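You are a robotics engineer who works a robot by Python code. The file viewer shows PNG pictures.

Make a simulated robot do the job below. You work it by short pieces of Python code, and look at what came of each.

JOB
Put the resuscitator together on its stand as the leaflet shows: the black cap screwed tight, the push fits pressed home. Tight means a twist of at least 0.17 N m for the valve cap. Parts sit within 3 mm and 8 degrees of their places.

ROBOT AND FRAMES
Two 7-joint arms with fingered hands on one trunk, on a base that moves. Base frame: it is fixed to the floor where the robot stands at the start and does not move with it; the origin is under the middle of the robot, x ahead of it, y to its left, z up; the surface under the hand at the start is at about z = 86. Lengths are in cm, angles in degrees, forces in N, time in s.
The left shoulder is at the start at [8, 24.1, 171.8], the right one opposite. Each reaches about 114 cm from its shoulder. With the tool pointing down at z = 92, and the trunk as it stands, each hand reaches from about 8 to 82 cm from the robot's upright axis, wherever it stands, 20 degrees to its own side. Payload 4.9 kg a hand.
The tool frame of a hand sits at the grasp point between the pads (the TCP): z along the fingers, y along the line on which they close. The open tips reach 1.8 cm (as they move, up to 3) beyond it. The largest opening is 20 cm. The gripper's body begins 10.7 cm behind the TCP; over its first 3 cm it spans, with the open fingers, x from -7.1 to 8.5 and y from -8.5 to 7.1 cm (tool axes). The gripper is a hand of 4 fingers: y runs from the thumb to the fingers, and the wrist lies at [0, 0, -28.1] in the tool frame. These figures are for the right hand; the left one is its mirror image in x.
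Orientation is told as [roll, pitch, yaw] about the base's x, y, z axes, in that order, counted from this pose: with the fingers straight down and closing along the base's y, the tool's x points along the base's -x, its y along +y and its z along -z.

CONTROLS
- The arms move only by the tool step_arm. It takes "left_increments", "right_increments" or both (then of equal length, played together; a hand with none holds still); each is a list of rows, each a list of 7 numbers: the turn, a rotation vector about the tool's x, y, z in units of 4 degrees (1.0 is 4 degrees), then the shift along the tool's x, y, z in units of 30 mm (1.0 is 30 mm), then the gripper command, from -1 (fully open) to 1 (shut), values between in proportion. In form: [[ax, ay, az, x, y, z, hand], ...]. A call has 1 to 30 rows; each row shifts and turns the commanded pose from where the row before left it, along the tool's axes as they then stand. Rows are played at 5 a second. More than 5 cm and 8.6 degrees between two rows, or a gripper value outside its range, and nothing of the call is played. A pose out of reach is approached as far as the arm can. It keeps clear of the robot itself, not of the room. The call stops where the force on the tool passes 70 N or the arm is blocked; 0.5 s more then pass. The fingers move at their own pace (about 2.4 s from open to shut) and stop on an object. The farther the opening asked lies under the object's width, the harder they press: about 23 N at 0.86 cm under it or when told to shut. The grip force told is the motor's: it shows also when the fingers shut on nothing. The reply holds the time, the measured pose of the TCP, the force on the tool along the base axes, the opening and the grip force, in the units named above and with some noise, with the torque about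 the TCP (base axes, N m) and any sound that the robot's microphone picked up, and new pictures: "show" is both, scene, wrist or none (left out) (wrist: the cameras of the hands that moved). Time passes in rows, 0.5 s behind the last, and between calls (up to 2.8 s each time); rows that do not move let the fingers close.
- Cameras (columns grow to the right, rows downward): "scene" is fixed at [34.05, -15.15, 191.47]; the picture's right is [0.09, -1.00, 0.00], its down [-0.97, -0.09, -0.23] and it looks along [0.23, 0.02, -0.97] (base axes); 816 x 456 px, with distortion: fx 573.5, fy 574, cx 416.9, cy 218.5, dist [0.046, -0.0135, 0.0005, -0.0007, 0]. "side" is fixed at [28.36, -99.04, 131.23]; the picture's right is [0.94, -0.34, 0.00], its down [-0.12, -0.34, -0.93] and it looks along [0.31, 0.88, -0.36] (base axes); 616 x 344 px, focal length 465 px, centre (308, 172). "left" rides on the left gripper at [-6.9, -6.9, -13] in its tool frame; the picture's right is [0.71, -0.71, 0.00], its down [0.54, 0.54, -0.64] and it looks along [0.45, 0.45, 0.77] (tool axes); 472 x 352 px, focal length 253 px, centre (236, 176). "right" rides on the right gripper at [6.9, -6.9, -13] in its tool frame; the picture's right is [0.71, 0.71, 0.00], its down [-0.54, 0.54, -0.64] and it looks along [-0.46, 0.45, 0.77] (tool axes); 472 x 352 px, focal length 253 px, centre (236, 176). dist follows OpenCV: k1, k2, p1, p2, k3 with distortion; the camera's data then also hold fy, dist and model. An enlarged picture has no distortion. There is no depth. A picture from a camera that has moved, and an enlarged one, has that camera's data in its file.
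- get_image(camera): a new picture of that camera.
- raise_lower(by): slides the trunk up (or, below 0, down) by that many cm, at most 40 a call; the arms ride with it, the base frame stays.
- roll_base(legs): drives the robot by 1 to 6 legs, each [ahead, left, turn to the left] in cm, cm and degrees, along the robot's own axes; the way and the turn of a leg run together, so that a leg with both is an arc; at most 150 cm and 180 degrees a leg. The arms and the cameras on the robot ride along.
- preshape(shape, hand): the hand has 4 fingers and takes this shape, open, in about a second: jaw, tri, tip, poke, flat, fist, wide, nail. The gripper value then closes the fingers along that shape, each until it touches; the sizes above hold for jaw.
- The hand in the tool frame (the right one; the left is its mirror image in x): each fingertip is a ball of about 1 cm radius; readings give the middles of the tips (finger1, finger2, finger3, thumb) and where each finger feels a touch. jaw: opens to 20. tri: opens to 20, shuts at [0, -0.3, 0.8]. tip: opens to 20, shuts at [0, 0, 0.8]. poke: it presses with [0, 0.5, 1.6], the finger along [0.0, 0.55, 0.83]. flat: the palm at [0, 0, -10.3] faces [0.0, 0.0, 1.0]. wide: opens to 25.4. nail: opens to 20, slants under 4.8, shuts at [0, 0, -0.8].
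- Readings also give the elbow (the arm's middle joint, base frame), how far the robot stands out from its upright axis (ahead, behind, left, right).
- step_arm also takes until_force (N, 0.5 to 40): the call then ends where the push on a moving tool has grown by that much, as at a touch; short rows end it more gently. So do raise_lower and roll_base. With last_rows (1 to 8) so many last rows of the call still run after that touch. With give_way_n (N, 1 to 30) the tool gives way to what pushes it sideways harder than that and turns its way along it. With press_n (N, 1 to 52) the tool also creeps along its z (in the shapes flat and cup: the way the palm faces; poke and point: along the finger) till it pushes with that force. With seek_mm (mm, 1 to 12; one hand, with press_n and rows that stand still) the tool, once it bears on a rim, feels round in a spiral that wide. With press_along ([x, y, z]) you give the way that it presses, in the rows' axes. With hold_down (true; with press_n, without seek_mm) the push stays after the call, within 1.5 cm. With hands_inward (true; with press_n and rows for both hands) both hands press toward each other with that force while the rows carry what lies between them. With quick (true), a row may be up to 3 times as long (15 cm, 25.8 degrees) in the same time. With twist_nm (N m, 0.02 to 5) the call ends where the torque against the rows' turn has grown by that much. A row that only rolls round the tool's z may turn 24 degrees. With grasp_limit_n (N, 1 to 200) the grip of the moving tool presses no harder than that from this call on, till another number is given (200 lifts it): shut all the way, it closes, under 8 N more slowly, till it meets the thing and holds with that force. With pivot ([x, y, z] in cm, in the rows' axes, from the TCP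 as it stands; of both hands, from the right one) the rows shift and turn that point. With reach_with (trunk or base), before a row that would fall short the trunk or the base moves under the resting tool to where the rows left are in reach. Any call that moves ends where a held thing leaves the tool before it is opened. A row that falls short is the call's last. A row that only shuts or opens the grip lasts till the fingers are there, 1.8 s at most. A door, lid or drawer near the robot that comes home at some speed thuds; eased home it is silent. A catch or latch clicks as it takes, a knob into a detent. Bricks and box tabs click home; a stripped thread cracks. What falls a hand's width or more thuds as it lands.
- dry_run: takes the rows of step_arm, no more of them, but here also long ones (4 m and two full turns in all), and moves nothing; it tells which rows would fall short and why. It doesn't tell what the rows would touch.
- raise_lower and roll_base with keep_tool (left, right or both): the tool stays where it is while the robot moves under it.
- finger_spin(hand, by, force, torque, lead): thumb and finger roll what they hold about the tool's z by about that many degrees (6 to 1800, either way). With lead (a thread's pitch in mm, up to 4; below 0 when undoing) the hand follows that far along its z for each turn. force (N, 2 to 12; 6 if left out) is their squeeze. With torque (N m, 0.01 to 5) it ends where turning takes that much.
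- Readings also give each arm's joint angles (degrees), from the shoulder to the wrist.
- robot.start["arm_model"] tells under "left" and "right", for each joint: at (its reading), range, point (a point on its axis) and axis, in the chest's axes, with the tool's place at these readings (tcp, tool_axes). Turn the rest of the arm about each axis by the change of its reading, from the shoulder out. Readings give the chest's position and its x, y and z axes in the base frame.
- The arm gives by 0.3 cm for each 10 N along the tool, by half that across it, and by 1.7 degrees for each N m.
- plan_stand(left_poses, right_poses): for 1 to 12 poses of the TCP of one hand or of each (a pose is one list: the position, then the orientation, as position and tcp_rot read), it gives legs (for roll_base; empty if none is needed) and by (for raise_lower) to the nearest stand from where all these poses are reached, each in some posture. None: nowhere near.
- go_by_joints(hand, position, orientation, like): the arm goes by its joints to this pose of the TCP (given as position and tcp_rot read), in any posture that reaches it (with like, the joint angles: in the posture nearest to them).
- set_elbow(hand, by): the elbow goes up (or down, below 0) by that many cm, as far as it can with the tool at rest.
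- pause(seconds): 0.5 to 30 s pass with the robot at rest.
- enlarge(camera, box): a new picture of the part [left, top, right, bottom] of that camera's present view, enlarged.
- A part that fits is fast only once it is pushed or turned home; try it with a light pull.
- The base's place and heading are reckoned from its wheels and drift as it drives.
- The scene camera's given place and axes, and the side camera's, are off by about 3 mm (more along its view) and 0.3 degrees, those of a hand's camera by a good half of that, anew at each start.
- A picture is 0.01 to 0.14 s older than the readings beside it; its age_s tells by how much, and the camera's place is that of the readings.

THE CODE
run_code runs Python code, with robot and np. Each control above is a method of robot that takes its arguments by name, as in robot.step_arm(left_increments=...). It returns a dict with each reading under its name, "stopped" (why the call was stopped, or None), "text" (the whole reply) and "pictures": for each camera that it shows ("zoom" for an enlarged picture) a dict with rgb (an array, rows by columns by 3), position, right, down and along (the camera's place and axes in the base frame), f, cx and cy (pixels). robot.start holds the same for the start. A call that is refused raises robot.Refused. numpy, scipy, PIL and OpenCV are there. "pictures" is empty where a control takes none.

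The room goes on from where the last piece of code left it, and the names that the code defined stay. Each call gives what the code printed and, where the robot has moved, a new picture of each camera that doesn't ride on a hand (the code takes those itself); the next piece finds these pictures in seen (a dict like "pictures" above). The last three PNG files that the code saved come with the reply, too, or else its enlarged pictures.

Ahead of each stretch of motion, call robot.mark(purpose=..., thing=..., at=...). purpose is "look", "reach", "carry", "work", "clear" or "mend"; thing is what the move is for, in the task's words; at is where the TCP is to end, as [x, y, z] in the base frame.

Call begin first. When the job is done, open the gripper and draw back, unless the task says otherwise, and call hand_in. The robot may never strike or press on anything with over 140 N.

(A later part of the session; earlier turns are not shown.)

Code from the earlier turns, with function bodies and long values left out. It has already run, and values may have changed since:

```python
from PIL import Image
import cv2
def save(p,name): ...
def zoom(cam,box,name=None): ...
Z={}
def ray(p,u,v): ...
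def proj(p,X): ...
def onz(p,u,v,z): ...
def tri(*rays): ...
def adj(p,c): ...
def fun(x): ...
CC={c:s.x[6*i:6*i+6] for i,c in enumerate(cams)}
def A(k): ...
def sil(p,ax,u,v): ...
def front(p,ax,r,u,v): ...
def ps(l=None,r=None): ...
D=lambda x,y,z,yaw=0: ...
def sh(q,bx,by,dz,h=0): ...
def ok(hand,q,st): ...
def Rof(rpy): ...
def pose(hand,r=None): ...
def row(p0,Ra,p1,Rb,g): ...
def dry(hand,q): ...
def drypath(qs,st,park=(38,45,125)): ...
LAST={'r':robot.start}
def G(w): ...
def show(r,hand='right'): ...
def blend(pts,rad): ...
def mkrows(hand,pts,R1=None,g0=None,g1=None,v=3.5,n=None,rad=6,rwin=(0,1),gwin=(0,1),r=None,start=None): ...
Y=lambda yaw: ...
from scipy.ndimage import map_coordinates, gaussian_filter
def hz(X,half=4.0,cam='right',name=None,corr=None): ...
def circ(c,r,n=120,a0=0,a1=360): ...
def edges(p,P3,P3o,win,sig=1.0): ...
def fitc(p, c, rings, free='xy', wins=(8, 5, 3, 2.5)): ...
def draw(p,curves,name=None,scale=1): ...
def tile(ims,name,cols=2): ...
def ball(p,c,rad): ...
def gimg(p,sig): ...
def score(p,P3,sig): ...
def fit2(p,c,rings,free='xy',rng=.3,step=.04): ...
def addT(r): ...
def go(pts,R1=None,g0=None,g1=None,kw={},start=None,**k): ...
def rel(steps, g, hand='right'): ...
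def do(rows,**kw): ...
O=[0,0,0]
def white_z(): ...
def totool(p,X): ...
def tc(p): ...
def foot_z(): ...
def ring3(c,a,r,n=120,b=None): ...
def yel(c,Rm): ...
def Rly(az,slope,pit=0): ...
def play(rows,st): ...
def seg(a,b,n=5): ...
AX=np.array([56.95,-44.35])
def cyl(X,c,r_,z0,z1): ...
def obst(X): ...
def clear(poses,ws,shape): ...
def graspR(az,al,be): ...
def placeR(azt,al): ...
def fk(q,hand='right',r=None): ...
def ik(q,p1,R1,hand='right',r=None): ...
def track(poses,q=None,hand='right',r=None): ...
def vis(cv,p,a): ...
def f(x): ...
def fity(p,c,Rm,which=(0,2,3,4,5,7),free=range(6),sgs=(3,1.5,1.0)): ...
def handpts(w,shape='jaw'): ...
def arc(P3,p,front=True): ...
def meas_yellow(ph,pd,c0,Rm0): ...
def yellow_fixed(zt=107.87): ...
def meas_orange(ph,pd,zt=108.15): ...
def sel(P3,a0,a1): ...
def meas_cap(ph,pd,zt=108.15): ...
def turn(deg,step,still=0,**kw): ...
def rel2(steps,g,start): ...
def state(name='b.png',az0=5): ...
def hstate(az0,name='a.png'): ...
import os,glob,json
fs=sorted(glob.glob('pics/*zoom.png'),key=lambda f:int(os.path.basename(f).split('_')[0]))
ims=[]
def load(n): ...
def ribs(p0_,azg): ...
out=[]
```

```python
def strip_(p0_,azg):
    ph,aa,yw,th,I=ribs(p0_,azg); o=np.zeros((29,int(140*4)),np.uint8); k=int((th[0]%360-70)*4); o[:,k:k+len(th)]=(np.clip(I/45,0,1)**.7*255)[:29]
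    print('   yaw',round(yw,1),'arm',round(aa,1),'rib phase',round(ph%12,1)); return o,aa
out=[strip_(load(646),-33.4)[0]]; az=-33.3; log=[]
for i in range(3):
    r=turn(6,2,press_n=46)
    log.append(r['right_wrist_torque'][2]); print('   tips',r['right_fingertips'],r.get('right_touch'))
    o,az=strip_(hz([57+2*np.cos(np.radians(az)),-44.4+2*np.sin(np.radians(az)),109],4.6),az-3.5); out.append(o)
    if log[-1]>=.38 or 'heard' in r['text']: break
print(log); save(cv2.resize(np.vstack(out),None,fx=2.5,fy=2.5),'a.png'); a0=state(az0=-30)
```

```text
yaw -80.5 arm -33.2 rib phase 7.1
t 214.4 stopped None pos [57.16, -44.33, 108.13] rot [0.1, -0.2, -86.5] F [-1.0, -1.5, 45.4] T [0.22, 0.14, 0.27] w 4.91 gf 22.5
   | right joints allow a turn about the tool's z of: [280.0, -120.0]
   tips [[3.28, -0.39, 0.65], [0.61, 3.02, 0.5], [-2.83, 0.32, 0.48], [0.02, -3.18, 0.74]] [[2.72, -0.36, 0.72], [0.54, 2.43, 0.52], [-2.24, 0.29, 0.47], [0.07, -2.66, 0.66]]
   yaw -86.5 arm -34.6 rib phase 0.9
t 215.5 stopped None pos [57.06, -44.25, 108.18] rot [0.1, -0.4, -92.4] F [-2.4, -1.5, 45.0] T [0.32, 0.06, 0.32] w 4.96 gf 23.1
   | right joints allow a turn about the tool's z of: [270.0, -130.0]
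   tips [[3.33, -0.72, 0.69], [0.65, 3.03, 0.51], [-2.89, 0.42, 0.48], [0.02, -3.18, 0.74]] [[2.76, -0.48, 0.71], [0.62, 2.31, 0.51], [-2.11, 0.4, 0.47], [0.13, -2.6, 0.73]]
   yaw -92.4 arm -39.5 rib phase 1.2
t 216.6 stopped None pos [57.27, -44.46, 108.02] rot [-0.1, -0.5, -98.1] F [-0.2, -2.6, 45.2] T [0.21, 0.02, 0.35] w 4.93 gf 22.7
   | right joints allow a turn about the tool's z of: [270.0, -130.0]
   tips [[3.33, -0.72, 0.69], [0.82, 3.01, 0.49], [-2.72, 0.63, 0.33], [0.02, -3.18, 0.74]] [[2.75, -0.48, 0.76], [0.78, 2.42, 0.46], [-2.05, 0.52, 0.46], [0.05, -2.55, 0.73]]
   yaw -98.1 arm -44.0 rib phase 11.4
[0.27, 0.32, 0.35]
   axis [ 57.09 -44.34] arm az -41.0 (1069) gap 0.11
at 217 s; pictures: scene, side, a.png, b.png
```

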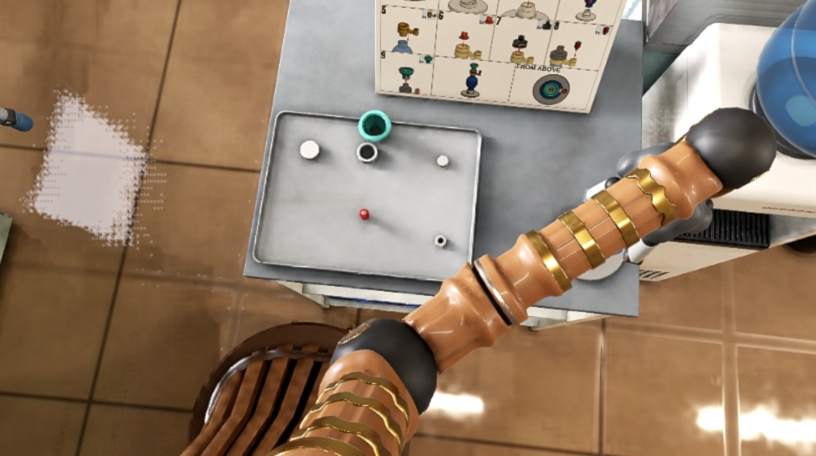

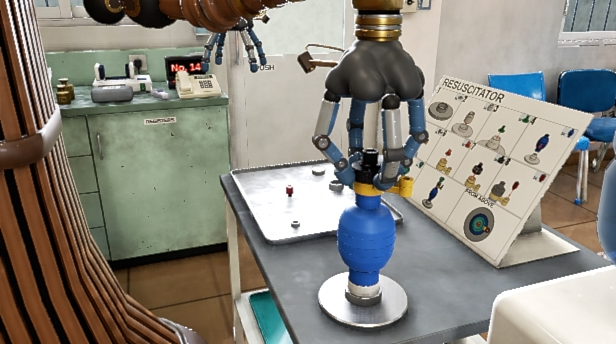

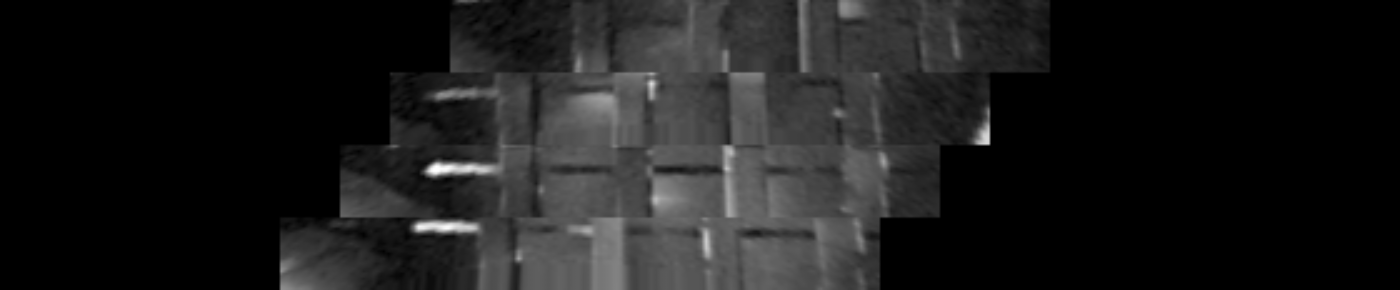

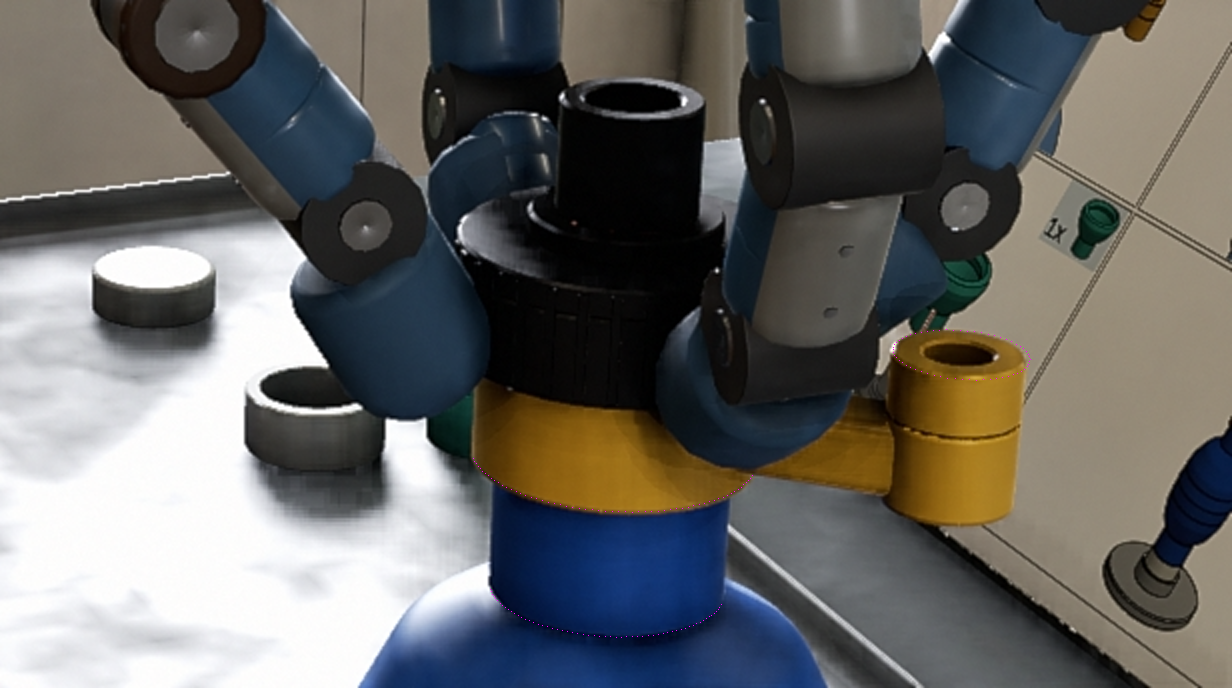

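```python
r=do(rel([([-.1,-.12,0],O,2),(O,O,3)],1),press_n=2)
az,cbT=hstate(az-3)
r=turn(az+90,6,press_n=2)
az,cbT=hstate(-87); a0=state(az0=-70)
print(r['right_fingertips'],r.get('right_touch'))
```

```text
t 218.0 stopped None pos [56.86, -44.48, 108.31] rot [0.0, -0.4, -98.8] F [0.7, -0.3, 2.7] T [0.0, -0.17, 0.04] w 4.83 gf 22.9
   | right joints allow a turn about the tool's z of: [270.0, -130.0]
   mean F [1.13, -0.31, 6.12]
   hand: top [ 56.88 -44.35] arm az -47.6 (1432) top in tool [ 0.04 -0.05 -2.65]
t 220.1 stopped None pos [56.79, -44.47, 108.26] rot [-0.1, -0.6, -141.8] F [1.5, -0.3, 1.2] T [-0.12, -0.18, 0.02] w 4.82 gf 23.8
   | right joints allow a turn about the tool's z of: [220.0, -170.0]
   hand: top [ 56.95 -44.61] arm az -88.8 (1417) top in tool [-0.08  0.12 -2.37]
   axis [ 56.86 -44.51] arm az -88.0 (829) gap 0.08
[[3.3, -0.61, 0.66], [0.7, 3.0, 0.59], [-2.77, 0.45, 0.42], [0.07, -3.23, 0.84]] [[2.71, -0.56, 0.69], [0.59, 2.34, 0.62], [-2.22, 0.38, 0.53], [0.16, -2.53, 0.81]]
at 220 s; pictures: scene, side, a.png, b.png
```

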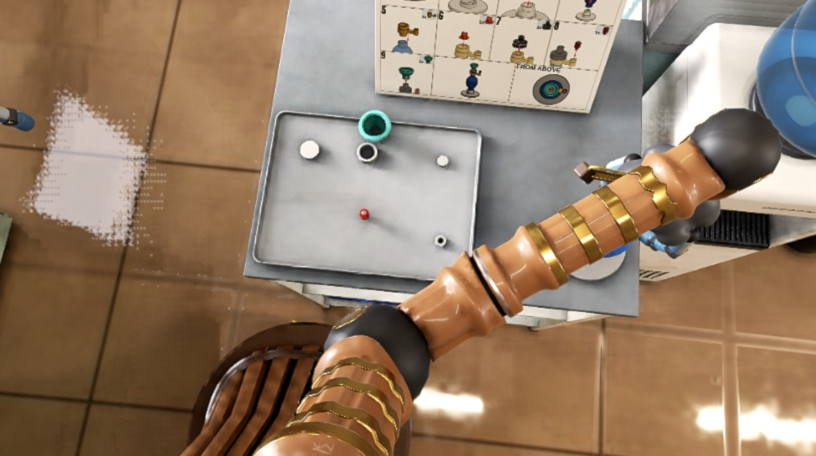

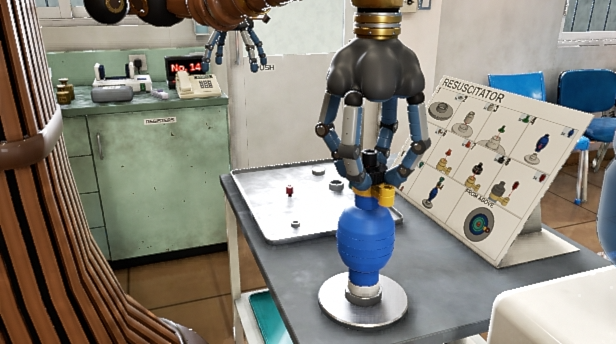

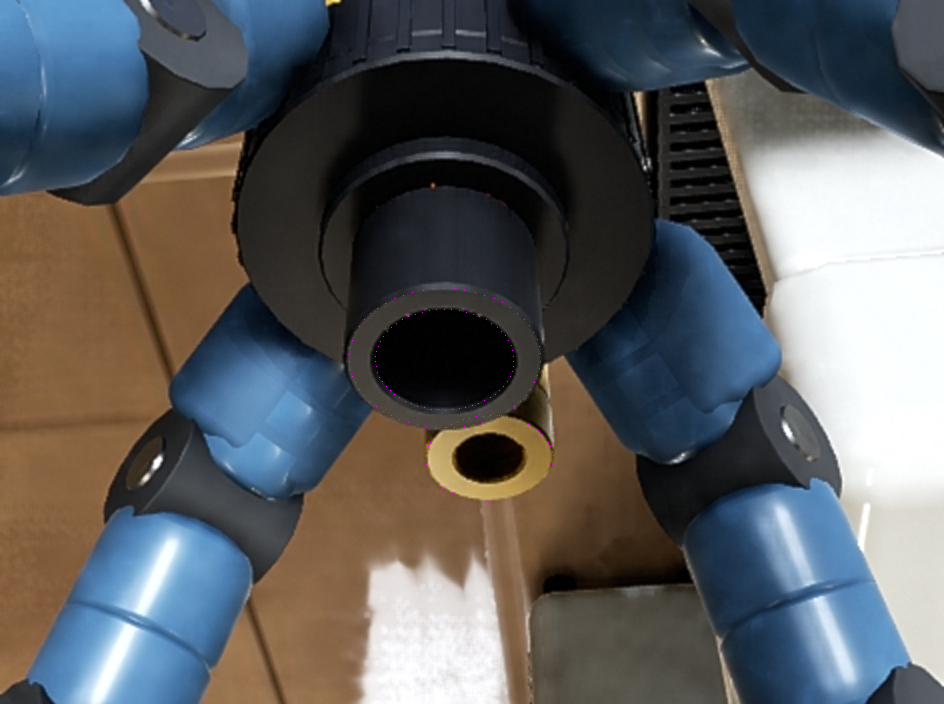

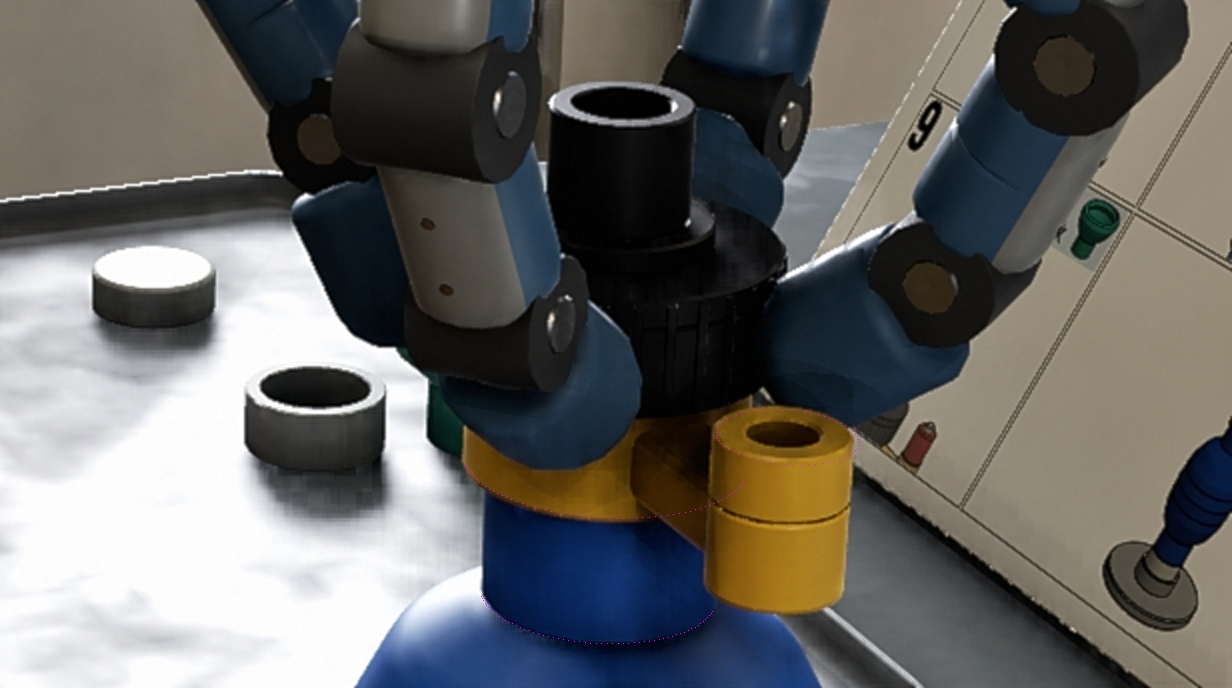

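```python
robot.mark(purpose='clear',thing='black valve cap',at=[56.8,-44.45,115])
r=do([[0,0,0,0,0,0,G(6.8)]])
print(r['right_fingertips'],r.get('right_touch'))
robot.mark(purpose='reach',thing='red relief valve',at=[58.2,-2.75,89.5])
rows=mkrows('right',[[56.85,-44.45,116.2],[57.2,-32,116],[58.2,-2.75,104],[58.2,-2.75,95.5]],Y(-45),G(6.8),G(3.4),rwin=(.13,.85),gwin=(.25,.6),rad=5,v=3.2)
PP=play(rows,pose('right',LAST['r'])); print(len(rows),[(round(float(np.linalg.norm(p[:2]-AX)),1),round(float(p[2]),1)) for p,R in PP]); print(track(PP).round(0)[[3,5,8,12,-1]])
t_=robot.dry_run(right_increments=rows)['text'].split('\n')[0]; print(t_)
```

```text
t 221.3 stopped None pos [56.73, -44.53, 108.31] rot [-0.4, -0.7, -141.6] F [-0.3, 0.4, 1.0] T [0.01, 0.0, 0.03] w 6.94 gf 0.0
   | right joints allow a turn about the tool's z of: [220.0, -170.0]
   mean F [0.57, -0.43, 1.39]
[[4.4, -0.1, 0.82], [0.07, 4.31, 0.78], [-4.28, 0.19, 0.61], [0.02, -4.35, 0.94]] None
26 [(0.3, 108.6), (0.3, 109.3), (0.2, 110.5), (0.2, 112.1), (0.5, 114.0), (2.3, 115.7), (5.1, 116.1), (8.0, 116.1), (10.9, 115.8), (13.8, 115.2), (16.5, 114.3), (19.2, 113.2), (21.9, 112.1), (24.6, 111.0), (27.3, 109.9), (30.0, 108.8), (32.7, 107.7), (35.4, 106.6), (38.0, 105.4), (40.2, 103.5), (41.3, 101.3), (41.6, 99.3), (41.6, 97.6), (41.6, 96.5), (41.6, 95.8), (41.6, 95.5)]
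[[  -9.   19.   63.   99.  -18. -107.   -6.    0.]
 [ -13.   18.   63.  105.  -18. -113.   -7.    0.]
 [ -37.   13.   76.  112.  -14. -115.  -16.    0.]
 [ -64.  -13.   72.  115.   13. -110.   -1.    0.]
 [ -81.  -13.   57.   94.   11.  -87.  -22.    0.]]
every row is in reach
at 221 s; pictures: scene, side
```

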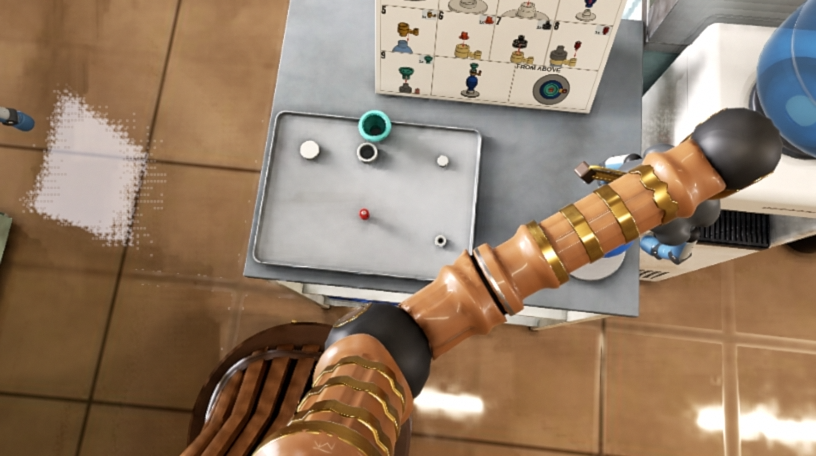

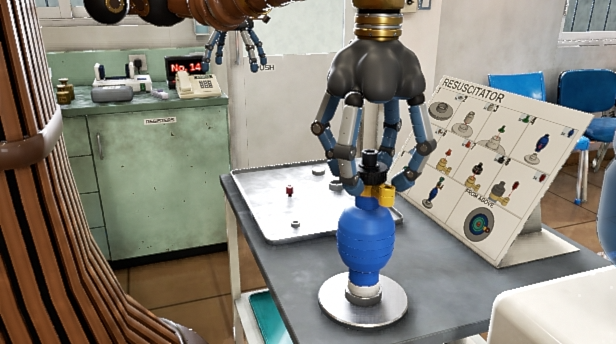

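```python
rows=mkrows('right',[[56.85,-44.45,115.6],[62,-36,114.8],[64,-18,104.5],[58.2,-2.75,100.5],[58.2,-2.75,95.5]],Y(-45),G(6.8),G(3.4),rwin=(.13,.85),gwin=(.25,.6),rad=5,v=3.3)
PP=play(rows,pose('right',LAST['r'])); print(len(rows),[(round(float(np.linalg.norm(p[:2]-AX)),1),round(float(p[2]),1)) for p,R in PP][:12]); Q=track(PP); print(Q[:,5].round(0),Q[-1].round(0))
t_=robot.dry_run(right_increments=rows)['text'].split('\n')[0]; print(t_)
if t_.startswith('every') and Q[:,5].min()>-114.5:
    r=do(rows); print(r['right_joint angles'])
    p,t,R=tc(hz([58.2,-2.75,88.5],2.4))
    x,c=fit2(p,[58.2,-2.75,89.04],[(.88,0),(.88,-1.7,120,240),(.33,.33)],'xy',rng=.5); print(x.round(2),t.round(2)); draw(p,c,'a.png',2)
    Z['d30']=zoom('side',[318,140,420,215],'b.png'); Z['s30']=zoom('scene',[560,170,696,260],'c.png')
```

```text
26 [(0.3, 108.6), (0.3, 109.3), (0.2, 110.4), (0.1, 112.0), (0.7, 113.8), (2.7, 115.1), (5.6, 115.1), (8.4, 114.6), (11.0, 113.7), (13.5, 112.5), (15.9, 111.1), (18.3, 109.7)]
[-103. -104. -105. -107. -109. -111. -112. -112. -111. -110. -109. -107. -106. -104. -102. -101. -100.  -99.  -98.  -97.  -95.  -93.  -91.  -90.
  -89.  -88.] [-47.  -7.  33.  94.   4. -88. -31.   0.]
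every row is in reach
t 227.7 stopped None pos [58.2, -2.74, 95.38] rot [-0.2, -0.1, -44.8] F [0.1, 0.0, -0.2] T [0.0, 0.02, 0.01] w 3.33 gf 0.0
   | right joints allow a turn about the tool's z of: [200.0, -170.0]
[-47.0, -7.5, 31.9, 94.8, 3.8, -88.4, -30.3]
[58.32 -3.   89.04  0.88  0.88  0.33] [58.25 -2.76 95.38]
at 228 s; pictures: scene, side, a.png, b.png, c.png
```

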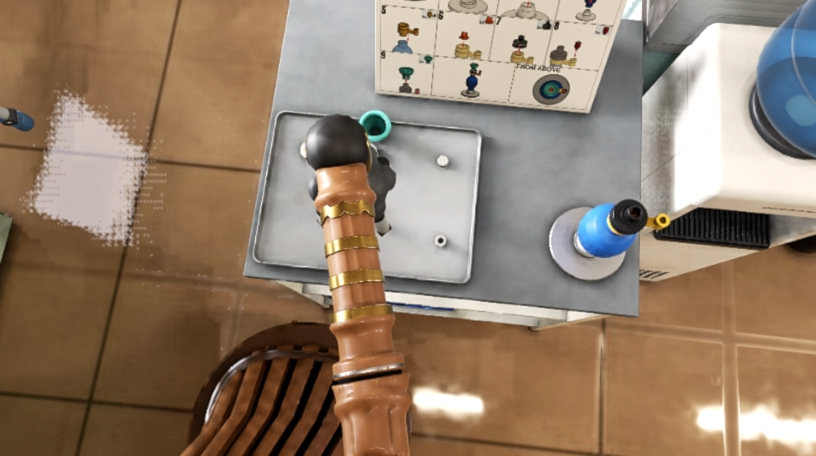

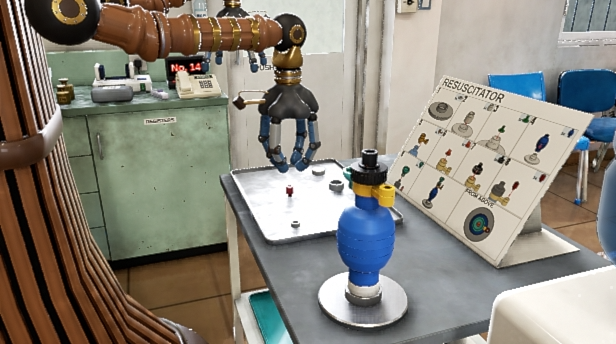

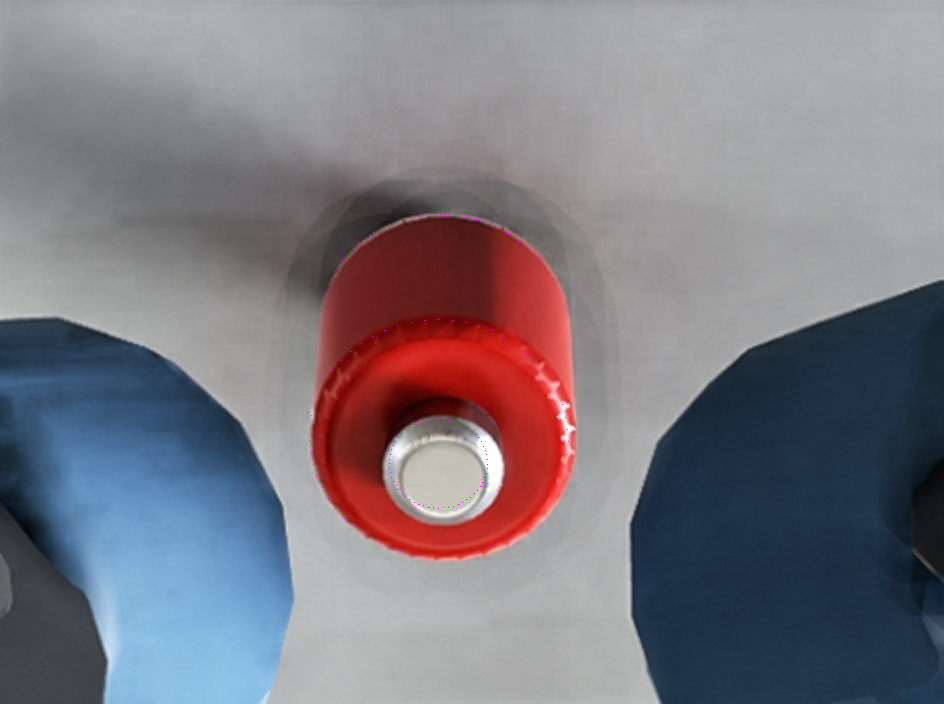

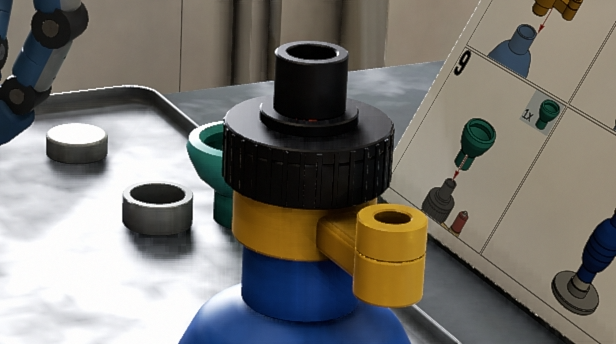

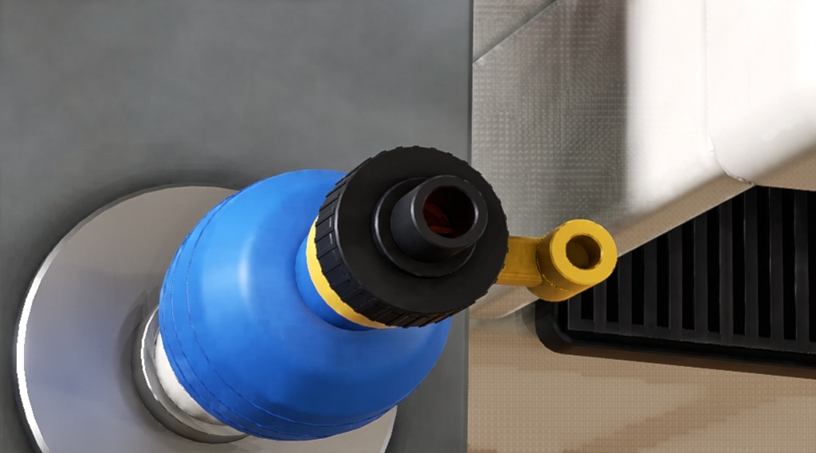

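```python
r=do(rel([([.05,-.24,-3.2],O,3),([0,0,-2.8],O,5)],G(3.3)))
p,t,R=tc(hz([58.25,-3,88.5],2.4))
x,c=fit2(p,[58.3,-3,89.04],[(.88,0),(.88,-1.7,150,210),(.33,.33)],'xy',rng=.3); print(x.round(2),t.round(2),(x[:3]-t).round(2)); draw(p,c,'a.png',2)
x2,c=fit2(p,x[:3],[(.89,-.05),(.88,-1.7,150,210)],'xyz',rng=.1); print((x2[:3]-t).round(2))
zoom('side',[240,160,342,218],'b.png')
```

```text
t 229.6 stopped None pos [58.09, -3.01, 89.4] rot [-0.2, 0.0, -44.8] F [0.8, 0.5, -0.2] T [-0.03, 0.06, -0.01] w 3.33 gf 0.0
   | right joints allow a turn about the tool's z of: [200.0, -140.0]
[58.25 -2.83 89.04  0.88  0.88  0.33] [58.11 -2.94 89.39] [ 0.13  0.11 -0.35]
[ 0.06  0.12 -0.16]
at 230 s; pictures: scene, side, a.png, b.png
```

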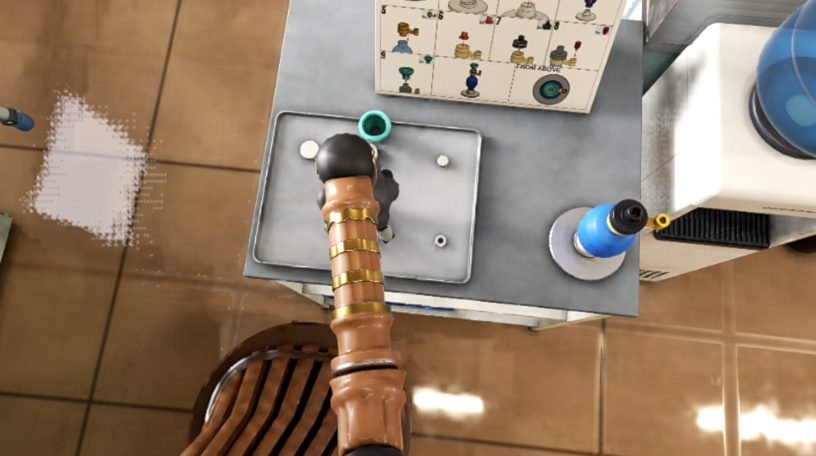

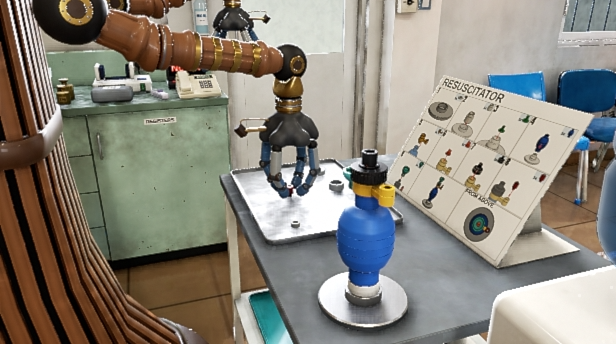

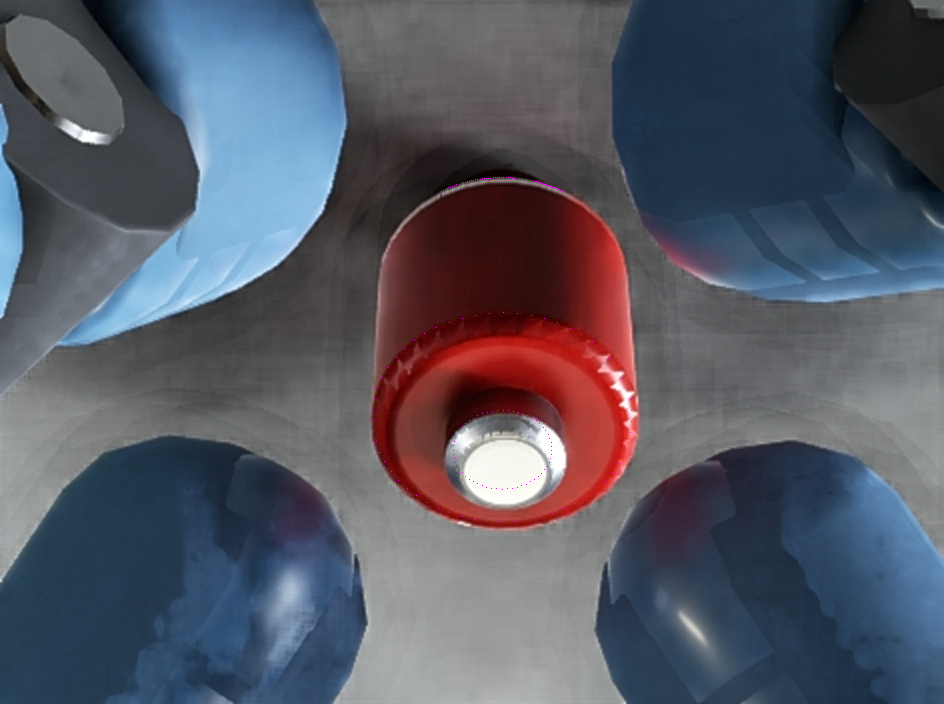

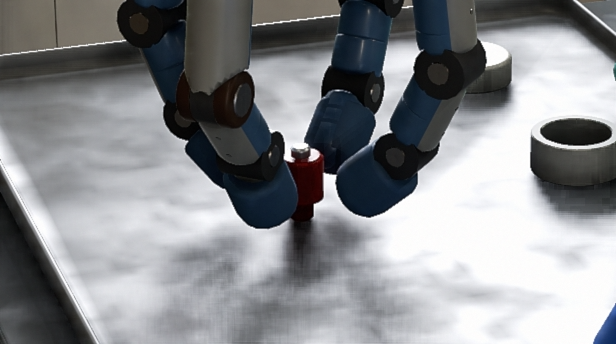

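```python
r=do(rel([([.08,.12,0],O,1)],G(2.9))+[[0,0,0,0,0,0,1]]*2,grasp_limit_n=6)
print(r['right_fingertips'],r.get('right_touch'))
p,t,R=tc(hz([58.25,-3,88.5],2.4))
x,c=fit2(p,[58.3,-2.9,89.1],[(.88,0,-100,100),(.33,.33)],'xy',rng=.3); print(x.round(2),t.round(2),(R.T@(x[:3]-t)).round(2)); draw(p,c,'a.png',2)
zoom('side',[240,160,342,218],'b.png')
```

```text
t 231.4 stopped None pos [58.12, -2.92, 89.32] rot [-0.2, -0.1, -44.8] F [0.1, 0.5, 0.1] T [0.0, -0.01, 0.0] w 1.57 gf 5.6
   | right joints allow a turn about the tool's z of: [200.0, -140.0]
   mean F [-0.22, -0.18, -0.21]
[[1.72, -0.02, 0.81], [-0.02, 1.63, 0.81], [-1.58, -0.05, 0.8], [0.0, -1.69, 0.68]] [[0.87, 0.04, 0.74], [-0.12, 1.02, 0.75], [-0.79, -0.09, 0.82], [-0.02, -0.91, 0.74]]
[58.21 -2.82 89.1   0.88  0.33] [58.03 -2.79 89.31] [-0.14  0.11  0.21]
at 231 s; pictures: scene, side, a.png, b.png
```

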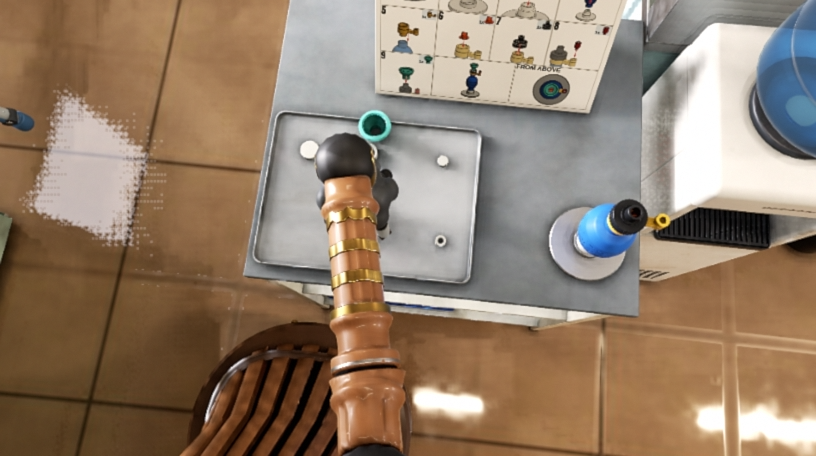

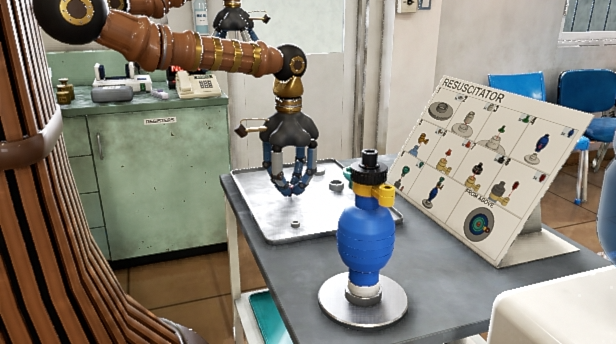

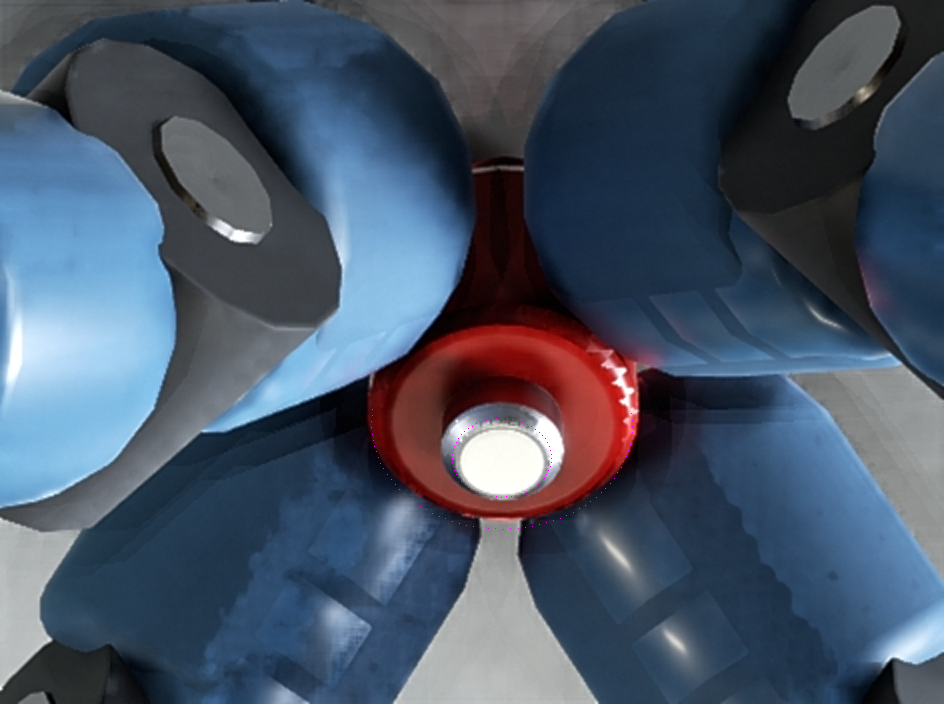

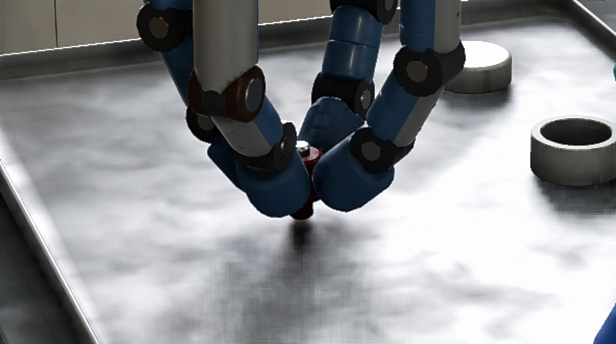

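```python
robot.mark(purpose='carry',thing='red relief valve',at=[57.1,-49.55,109.55])
rows=mkrows('right',[[58.15,-2.9,98],[65,-24,108],[63,-42,116],[57.1,-49.55,116],[57.1,-49.55,111.7]],None,1,rad=6,v=3.4)
PP=play(rows,pose('right',LAST['r'])); print(len(rows),[(round(float(np.linalg.norm(p[:2]-AX)),1),round(float(p[2]),1)) for p,R in PP][-14:]); Q=track(PP); print(Q[:,5].round(0).min(),Q[-1].round(0))
t_=robot.dry_run(right_increments=rows)['text'].split('\n')[0]; print(t_)
if t_.startswith('every') and Q[:,5].min()>-114.5:
    r=do(rows,grasp_limit_n=14); print(r['right_joint angles'],r['right_fingertips'],r.get('right_touch'))
    Z['r31']=hz([57.1,-49.5,108.8],3); Z['d31']=zoom('side',[335,150,437,208])
    draw(Z['r31'],[],'a.png',2); draw(Z['d31'],[],'b.png',2)
```

```text
27 [(20.3, 108.7), (17.7, 109.9), (15.0, 111.2), (12.5, 112.4), (10.0, 113.7), (7.7, 114.8), (5.4, 115.6), (3.7, 116.0), (3.4, 115.9), (4.4, 115.2), (5.1, 113.9), (5.2, 112.7), (5.2, 112.0), (5.2, 111.7)]
-110.0 [   4.   22.   54.   93.  -18. -105. -106.    0.]
every row is in reach
t 237.8 stopped None pos [57.05, -49.57, 111.62] rot [0.0, -0.1, -44.8] F [0.2, -0.3, -0.9] T [-0.03, 0.03, -0.01] w 1.46 gf 14.0
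   | right joints allow a turn about the tool's z of: [320.0, -70.0]
[3.4, 20.6, 54.6, 93.8, -17.2, -105.1, -106.3] [[1.64, 0.0, 0.84], [0.05, 1.62, 0.76], [-1.51, -0.03, 0.75], [0.08, -1.64, 0.73]] [[0.91, -0.04, 0.82], [0.05, 0.88, 0.84], [-0.87, -0.07, 0.75], [0.03, -0.82, 0.69]]
at 238 s; pictures: scene, side, a.png, b.png
```

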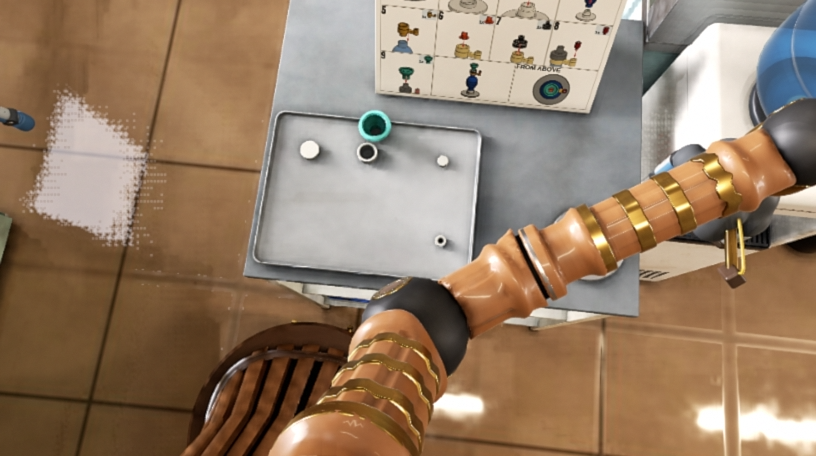

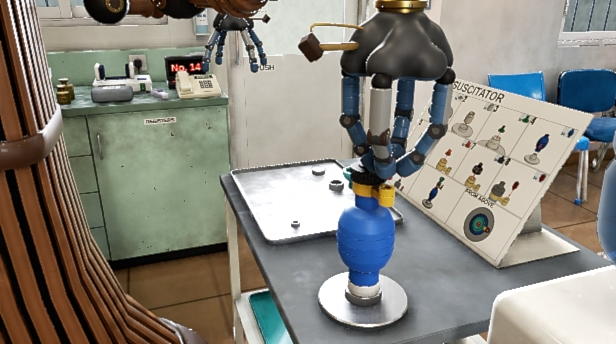

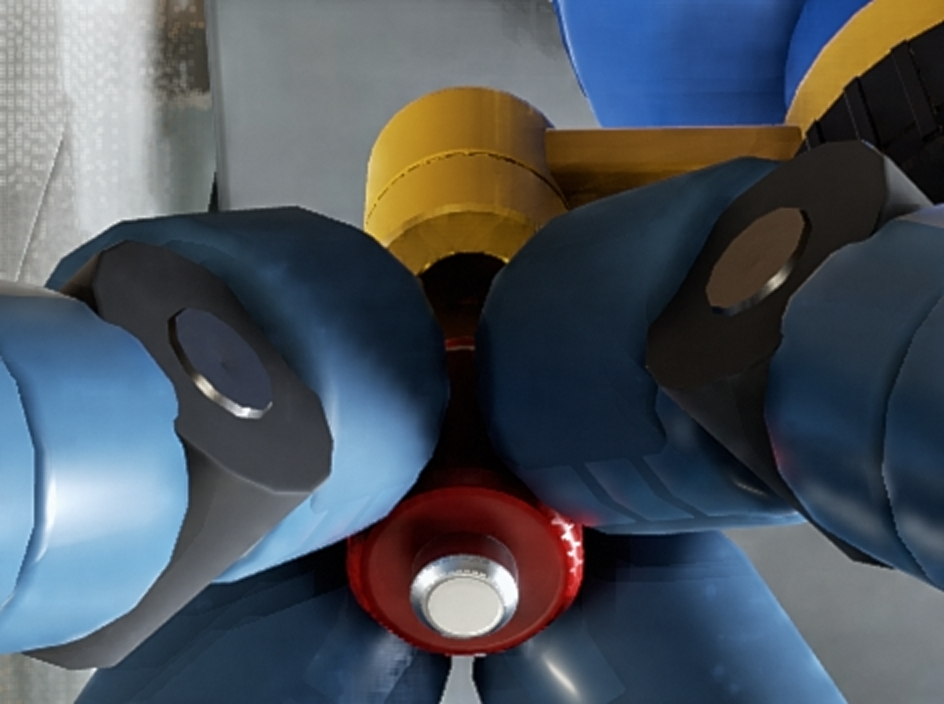

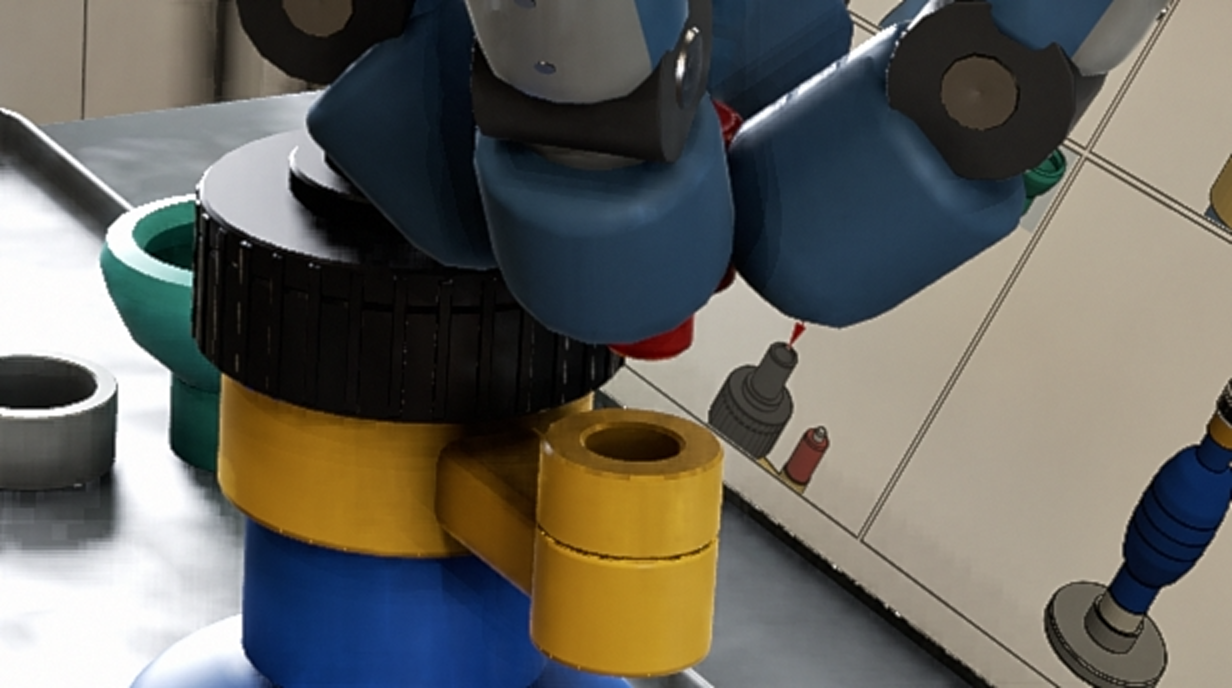

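```python
p,t,R=tc(Z['r31'])
xs,cs=fit2(p,[57.1,-49.5,107.5],[(1.0,0,130,230),(.54,0,130,230),(1.0,-1.05,95,250),(1.0,-2.35,100,250)],'xy',rng=.35)
xr,cr=fit2(p,t+R@[0,0,.2],[(.89,-.03,-100,100),(.8,0,-180,180)],'xy',rng=.25)
xb,cb_=fit2(p,xr[:3]-[0,0,1.76],[(.88,0,172,188)],'xy',rng=.1)
print('socket',xs[:3].round(2),'red top',xr[:3].round(2),'body bottom',xb[:3].round(2),'tool',t.round(2)); draw(p,cs+cr+cb_,'a.png',2)
q=adj(Z['d31'],CC['d'])
xd,cd=fit2(q,[57.05,-49.7,107.55],[(1.0,0),(.54,0)],'xy',rng=.4)
for dz in (1.1,1.2,1.3):
    xe,ce=fit2(q,xd[:3]+[.15,0,dz],[(.48,0,200,335)],'xy',rng=.3,step=.02); print(dz,(xe[:3]-xd[:3]).round(2))
draw(q,cd+ce,'b.png',2)
```

```text
socket [ 57.17 -49.52 107.5 ] red top [ 57.2  -49.54 111.45] body bottom [ 57.2  -49.6  109.69] tool [ 57.06 -49.54 111.65]
1.1 [0.12 0.17 1.1 ]
1.2 [-0.01 -0.04  1.2 ]
1.3 [-0.14 -0.26  1.3 ]
at 238 s; pictures: a.png, b.png
```

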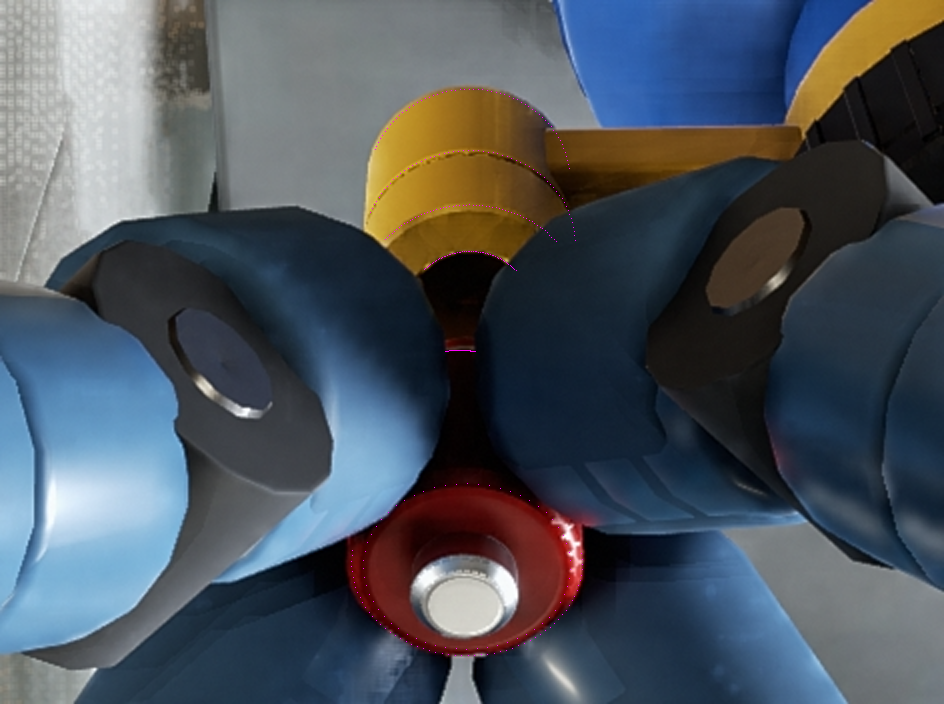

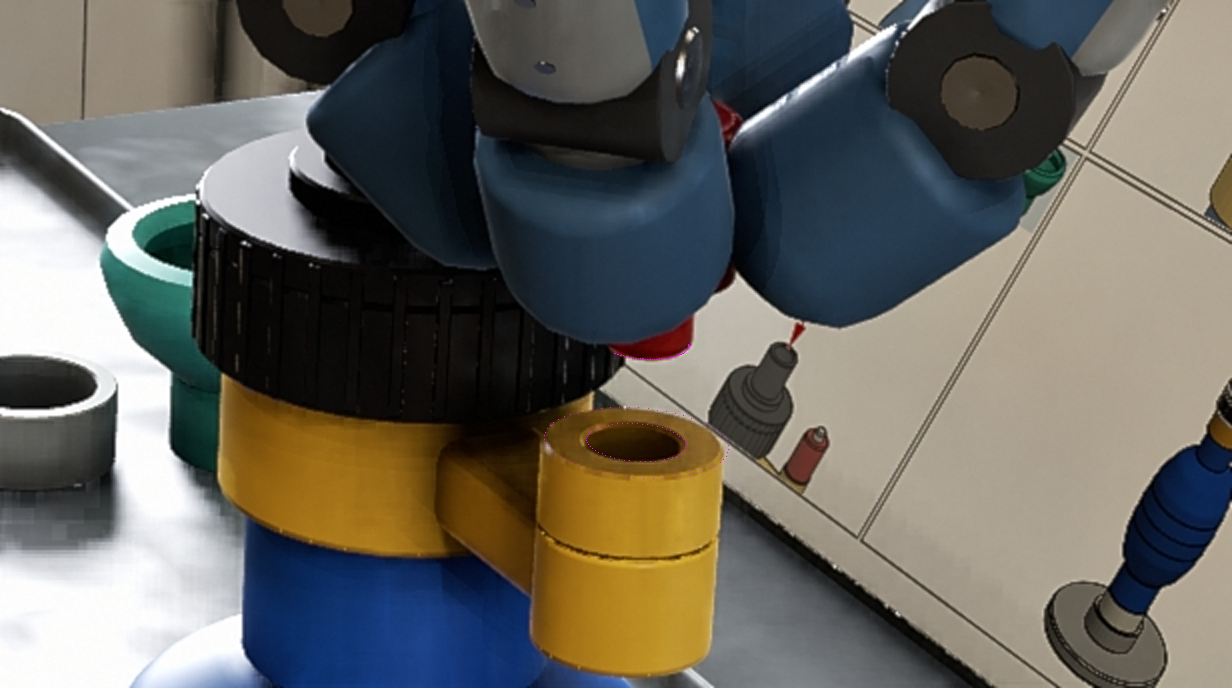

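```python
print(LAST['r']['text'])
z=zoom('side',[335,150,437,208],'a.png')
```

```text
time: 237.8
left_position: [58.83, 57.85, 109.23]
left_tcp_rot: [0.0, 0.1, 19.7]
left_force: [0.7, -0.4, 0.1]
left_wrist_torque: [0.02, -0.01, 0.01]
left_gripper_width: 20.0
left_grasp_force: 0.1
left_shape: jaw
left_fingertips: [[-10.98, 0.01, 0.79], [-0.01, 10.96, 0.83], [10.98, -0.04, 0.82], [0.0, -11.03, 0.86]]
left_joint angles: [5.8, -0.2, 20.4, 107.8, 0.2, -107.7, 84.0]
left_elbow: [22.0, 40.09, 129.08]
right_position: [57.05, -49.57, 111.62]
right_tcp_rot: [0.0, -0.1, -44.8]
right_force: [0.2, -0.3, -0.9]
right_wrist_torque: [-0.03, 0.03, -0.01]
right_gripper_width: 1.46
right_grasp_force: 14.0
right_shape: jaw
right_fingertips: [[1.64, 0.0, 0.84], [0.05, 1.62, 0.76], [-1.51, -0.03, 0.75], [0.08, -1.64, 0.73]]
right_touch: [[0.91, -0.04, 0.82], [0.05, 0.88, 0.84], [-0.87, -0.07, 0.75], [0.03, -0.82, 0.69]]
right_joint angles: [3.4, 20.6, 54.6, 93.8, -17.2, -105.1, -106.3]
right_elbow: [35.7, -14.33, 132.63]
right joints allow a turn about the tool's z of: [320.0, -70.0]
trunk travel left (down, up): [-75.4, 8.6]
robot x, y, heading: [10.34, 14.68, -0.5]
stands out: [60.0, 30.0, 55.4, 71.0]
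chest position: [10.69, 14.36, 173.62]
chest axes: [[1.0, -0.0061, -0.003], [0.0061, 1.0, 0.0005], [0.003, -0.0005, 1.0]]
at 238 s; pictures: a.png
```

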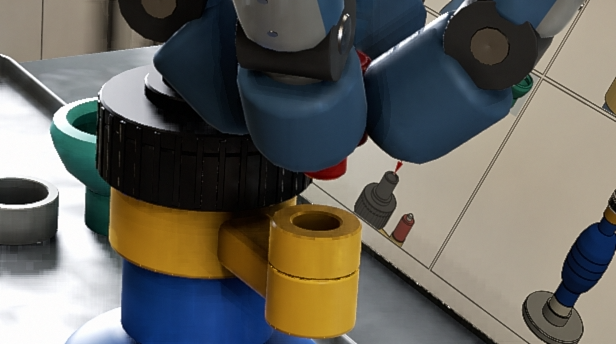

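```python
robot.mark(purpose="work",thing="red relief valve",at=[57.03,-49.55,109.4])
r=do(rel([([-0.03,0.03,-1.0],O,3),([0,0,-1.35],O,7)],1),until_force=7)
a=zoom('side',[335,150,437,208],'a.png'); b=zoom('side',[305,140,425,310],'b.png')
```

```text
t 240.2 stopped stopped in row 10 (right hand): the force on the tool changed by as much as was asked; the commanded pose now lies on the row's line, as far along as the tool got pos [57.03, -49.78, 110.09] rot [-0.1, -0.1, -44.8] F [-0.1, -0.1, 0.9] T [0.02, -0.04, -0.01] w 1.47 gf 13.8
   | right joints allow a turn about the tool's z of: [320.0, -70.0]
   | stopped in row 10 (right hand): the force on the tool changed by as much as was asked; the commanded pose now lies on the row's line, as far along as the tool got
at 240 s; pictures: scene, side, a.png, b.png
```

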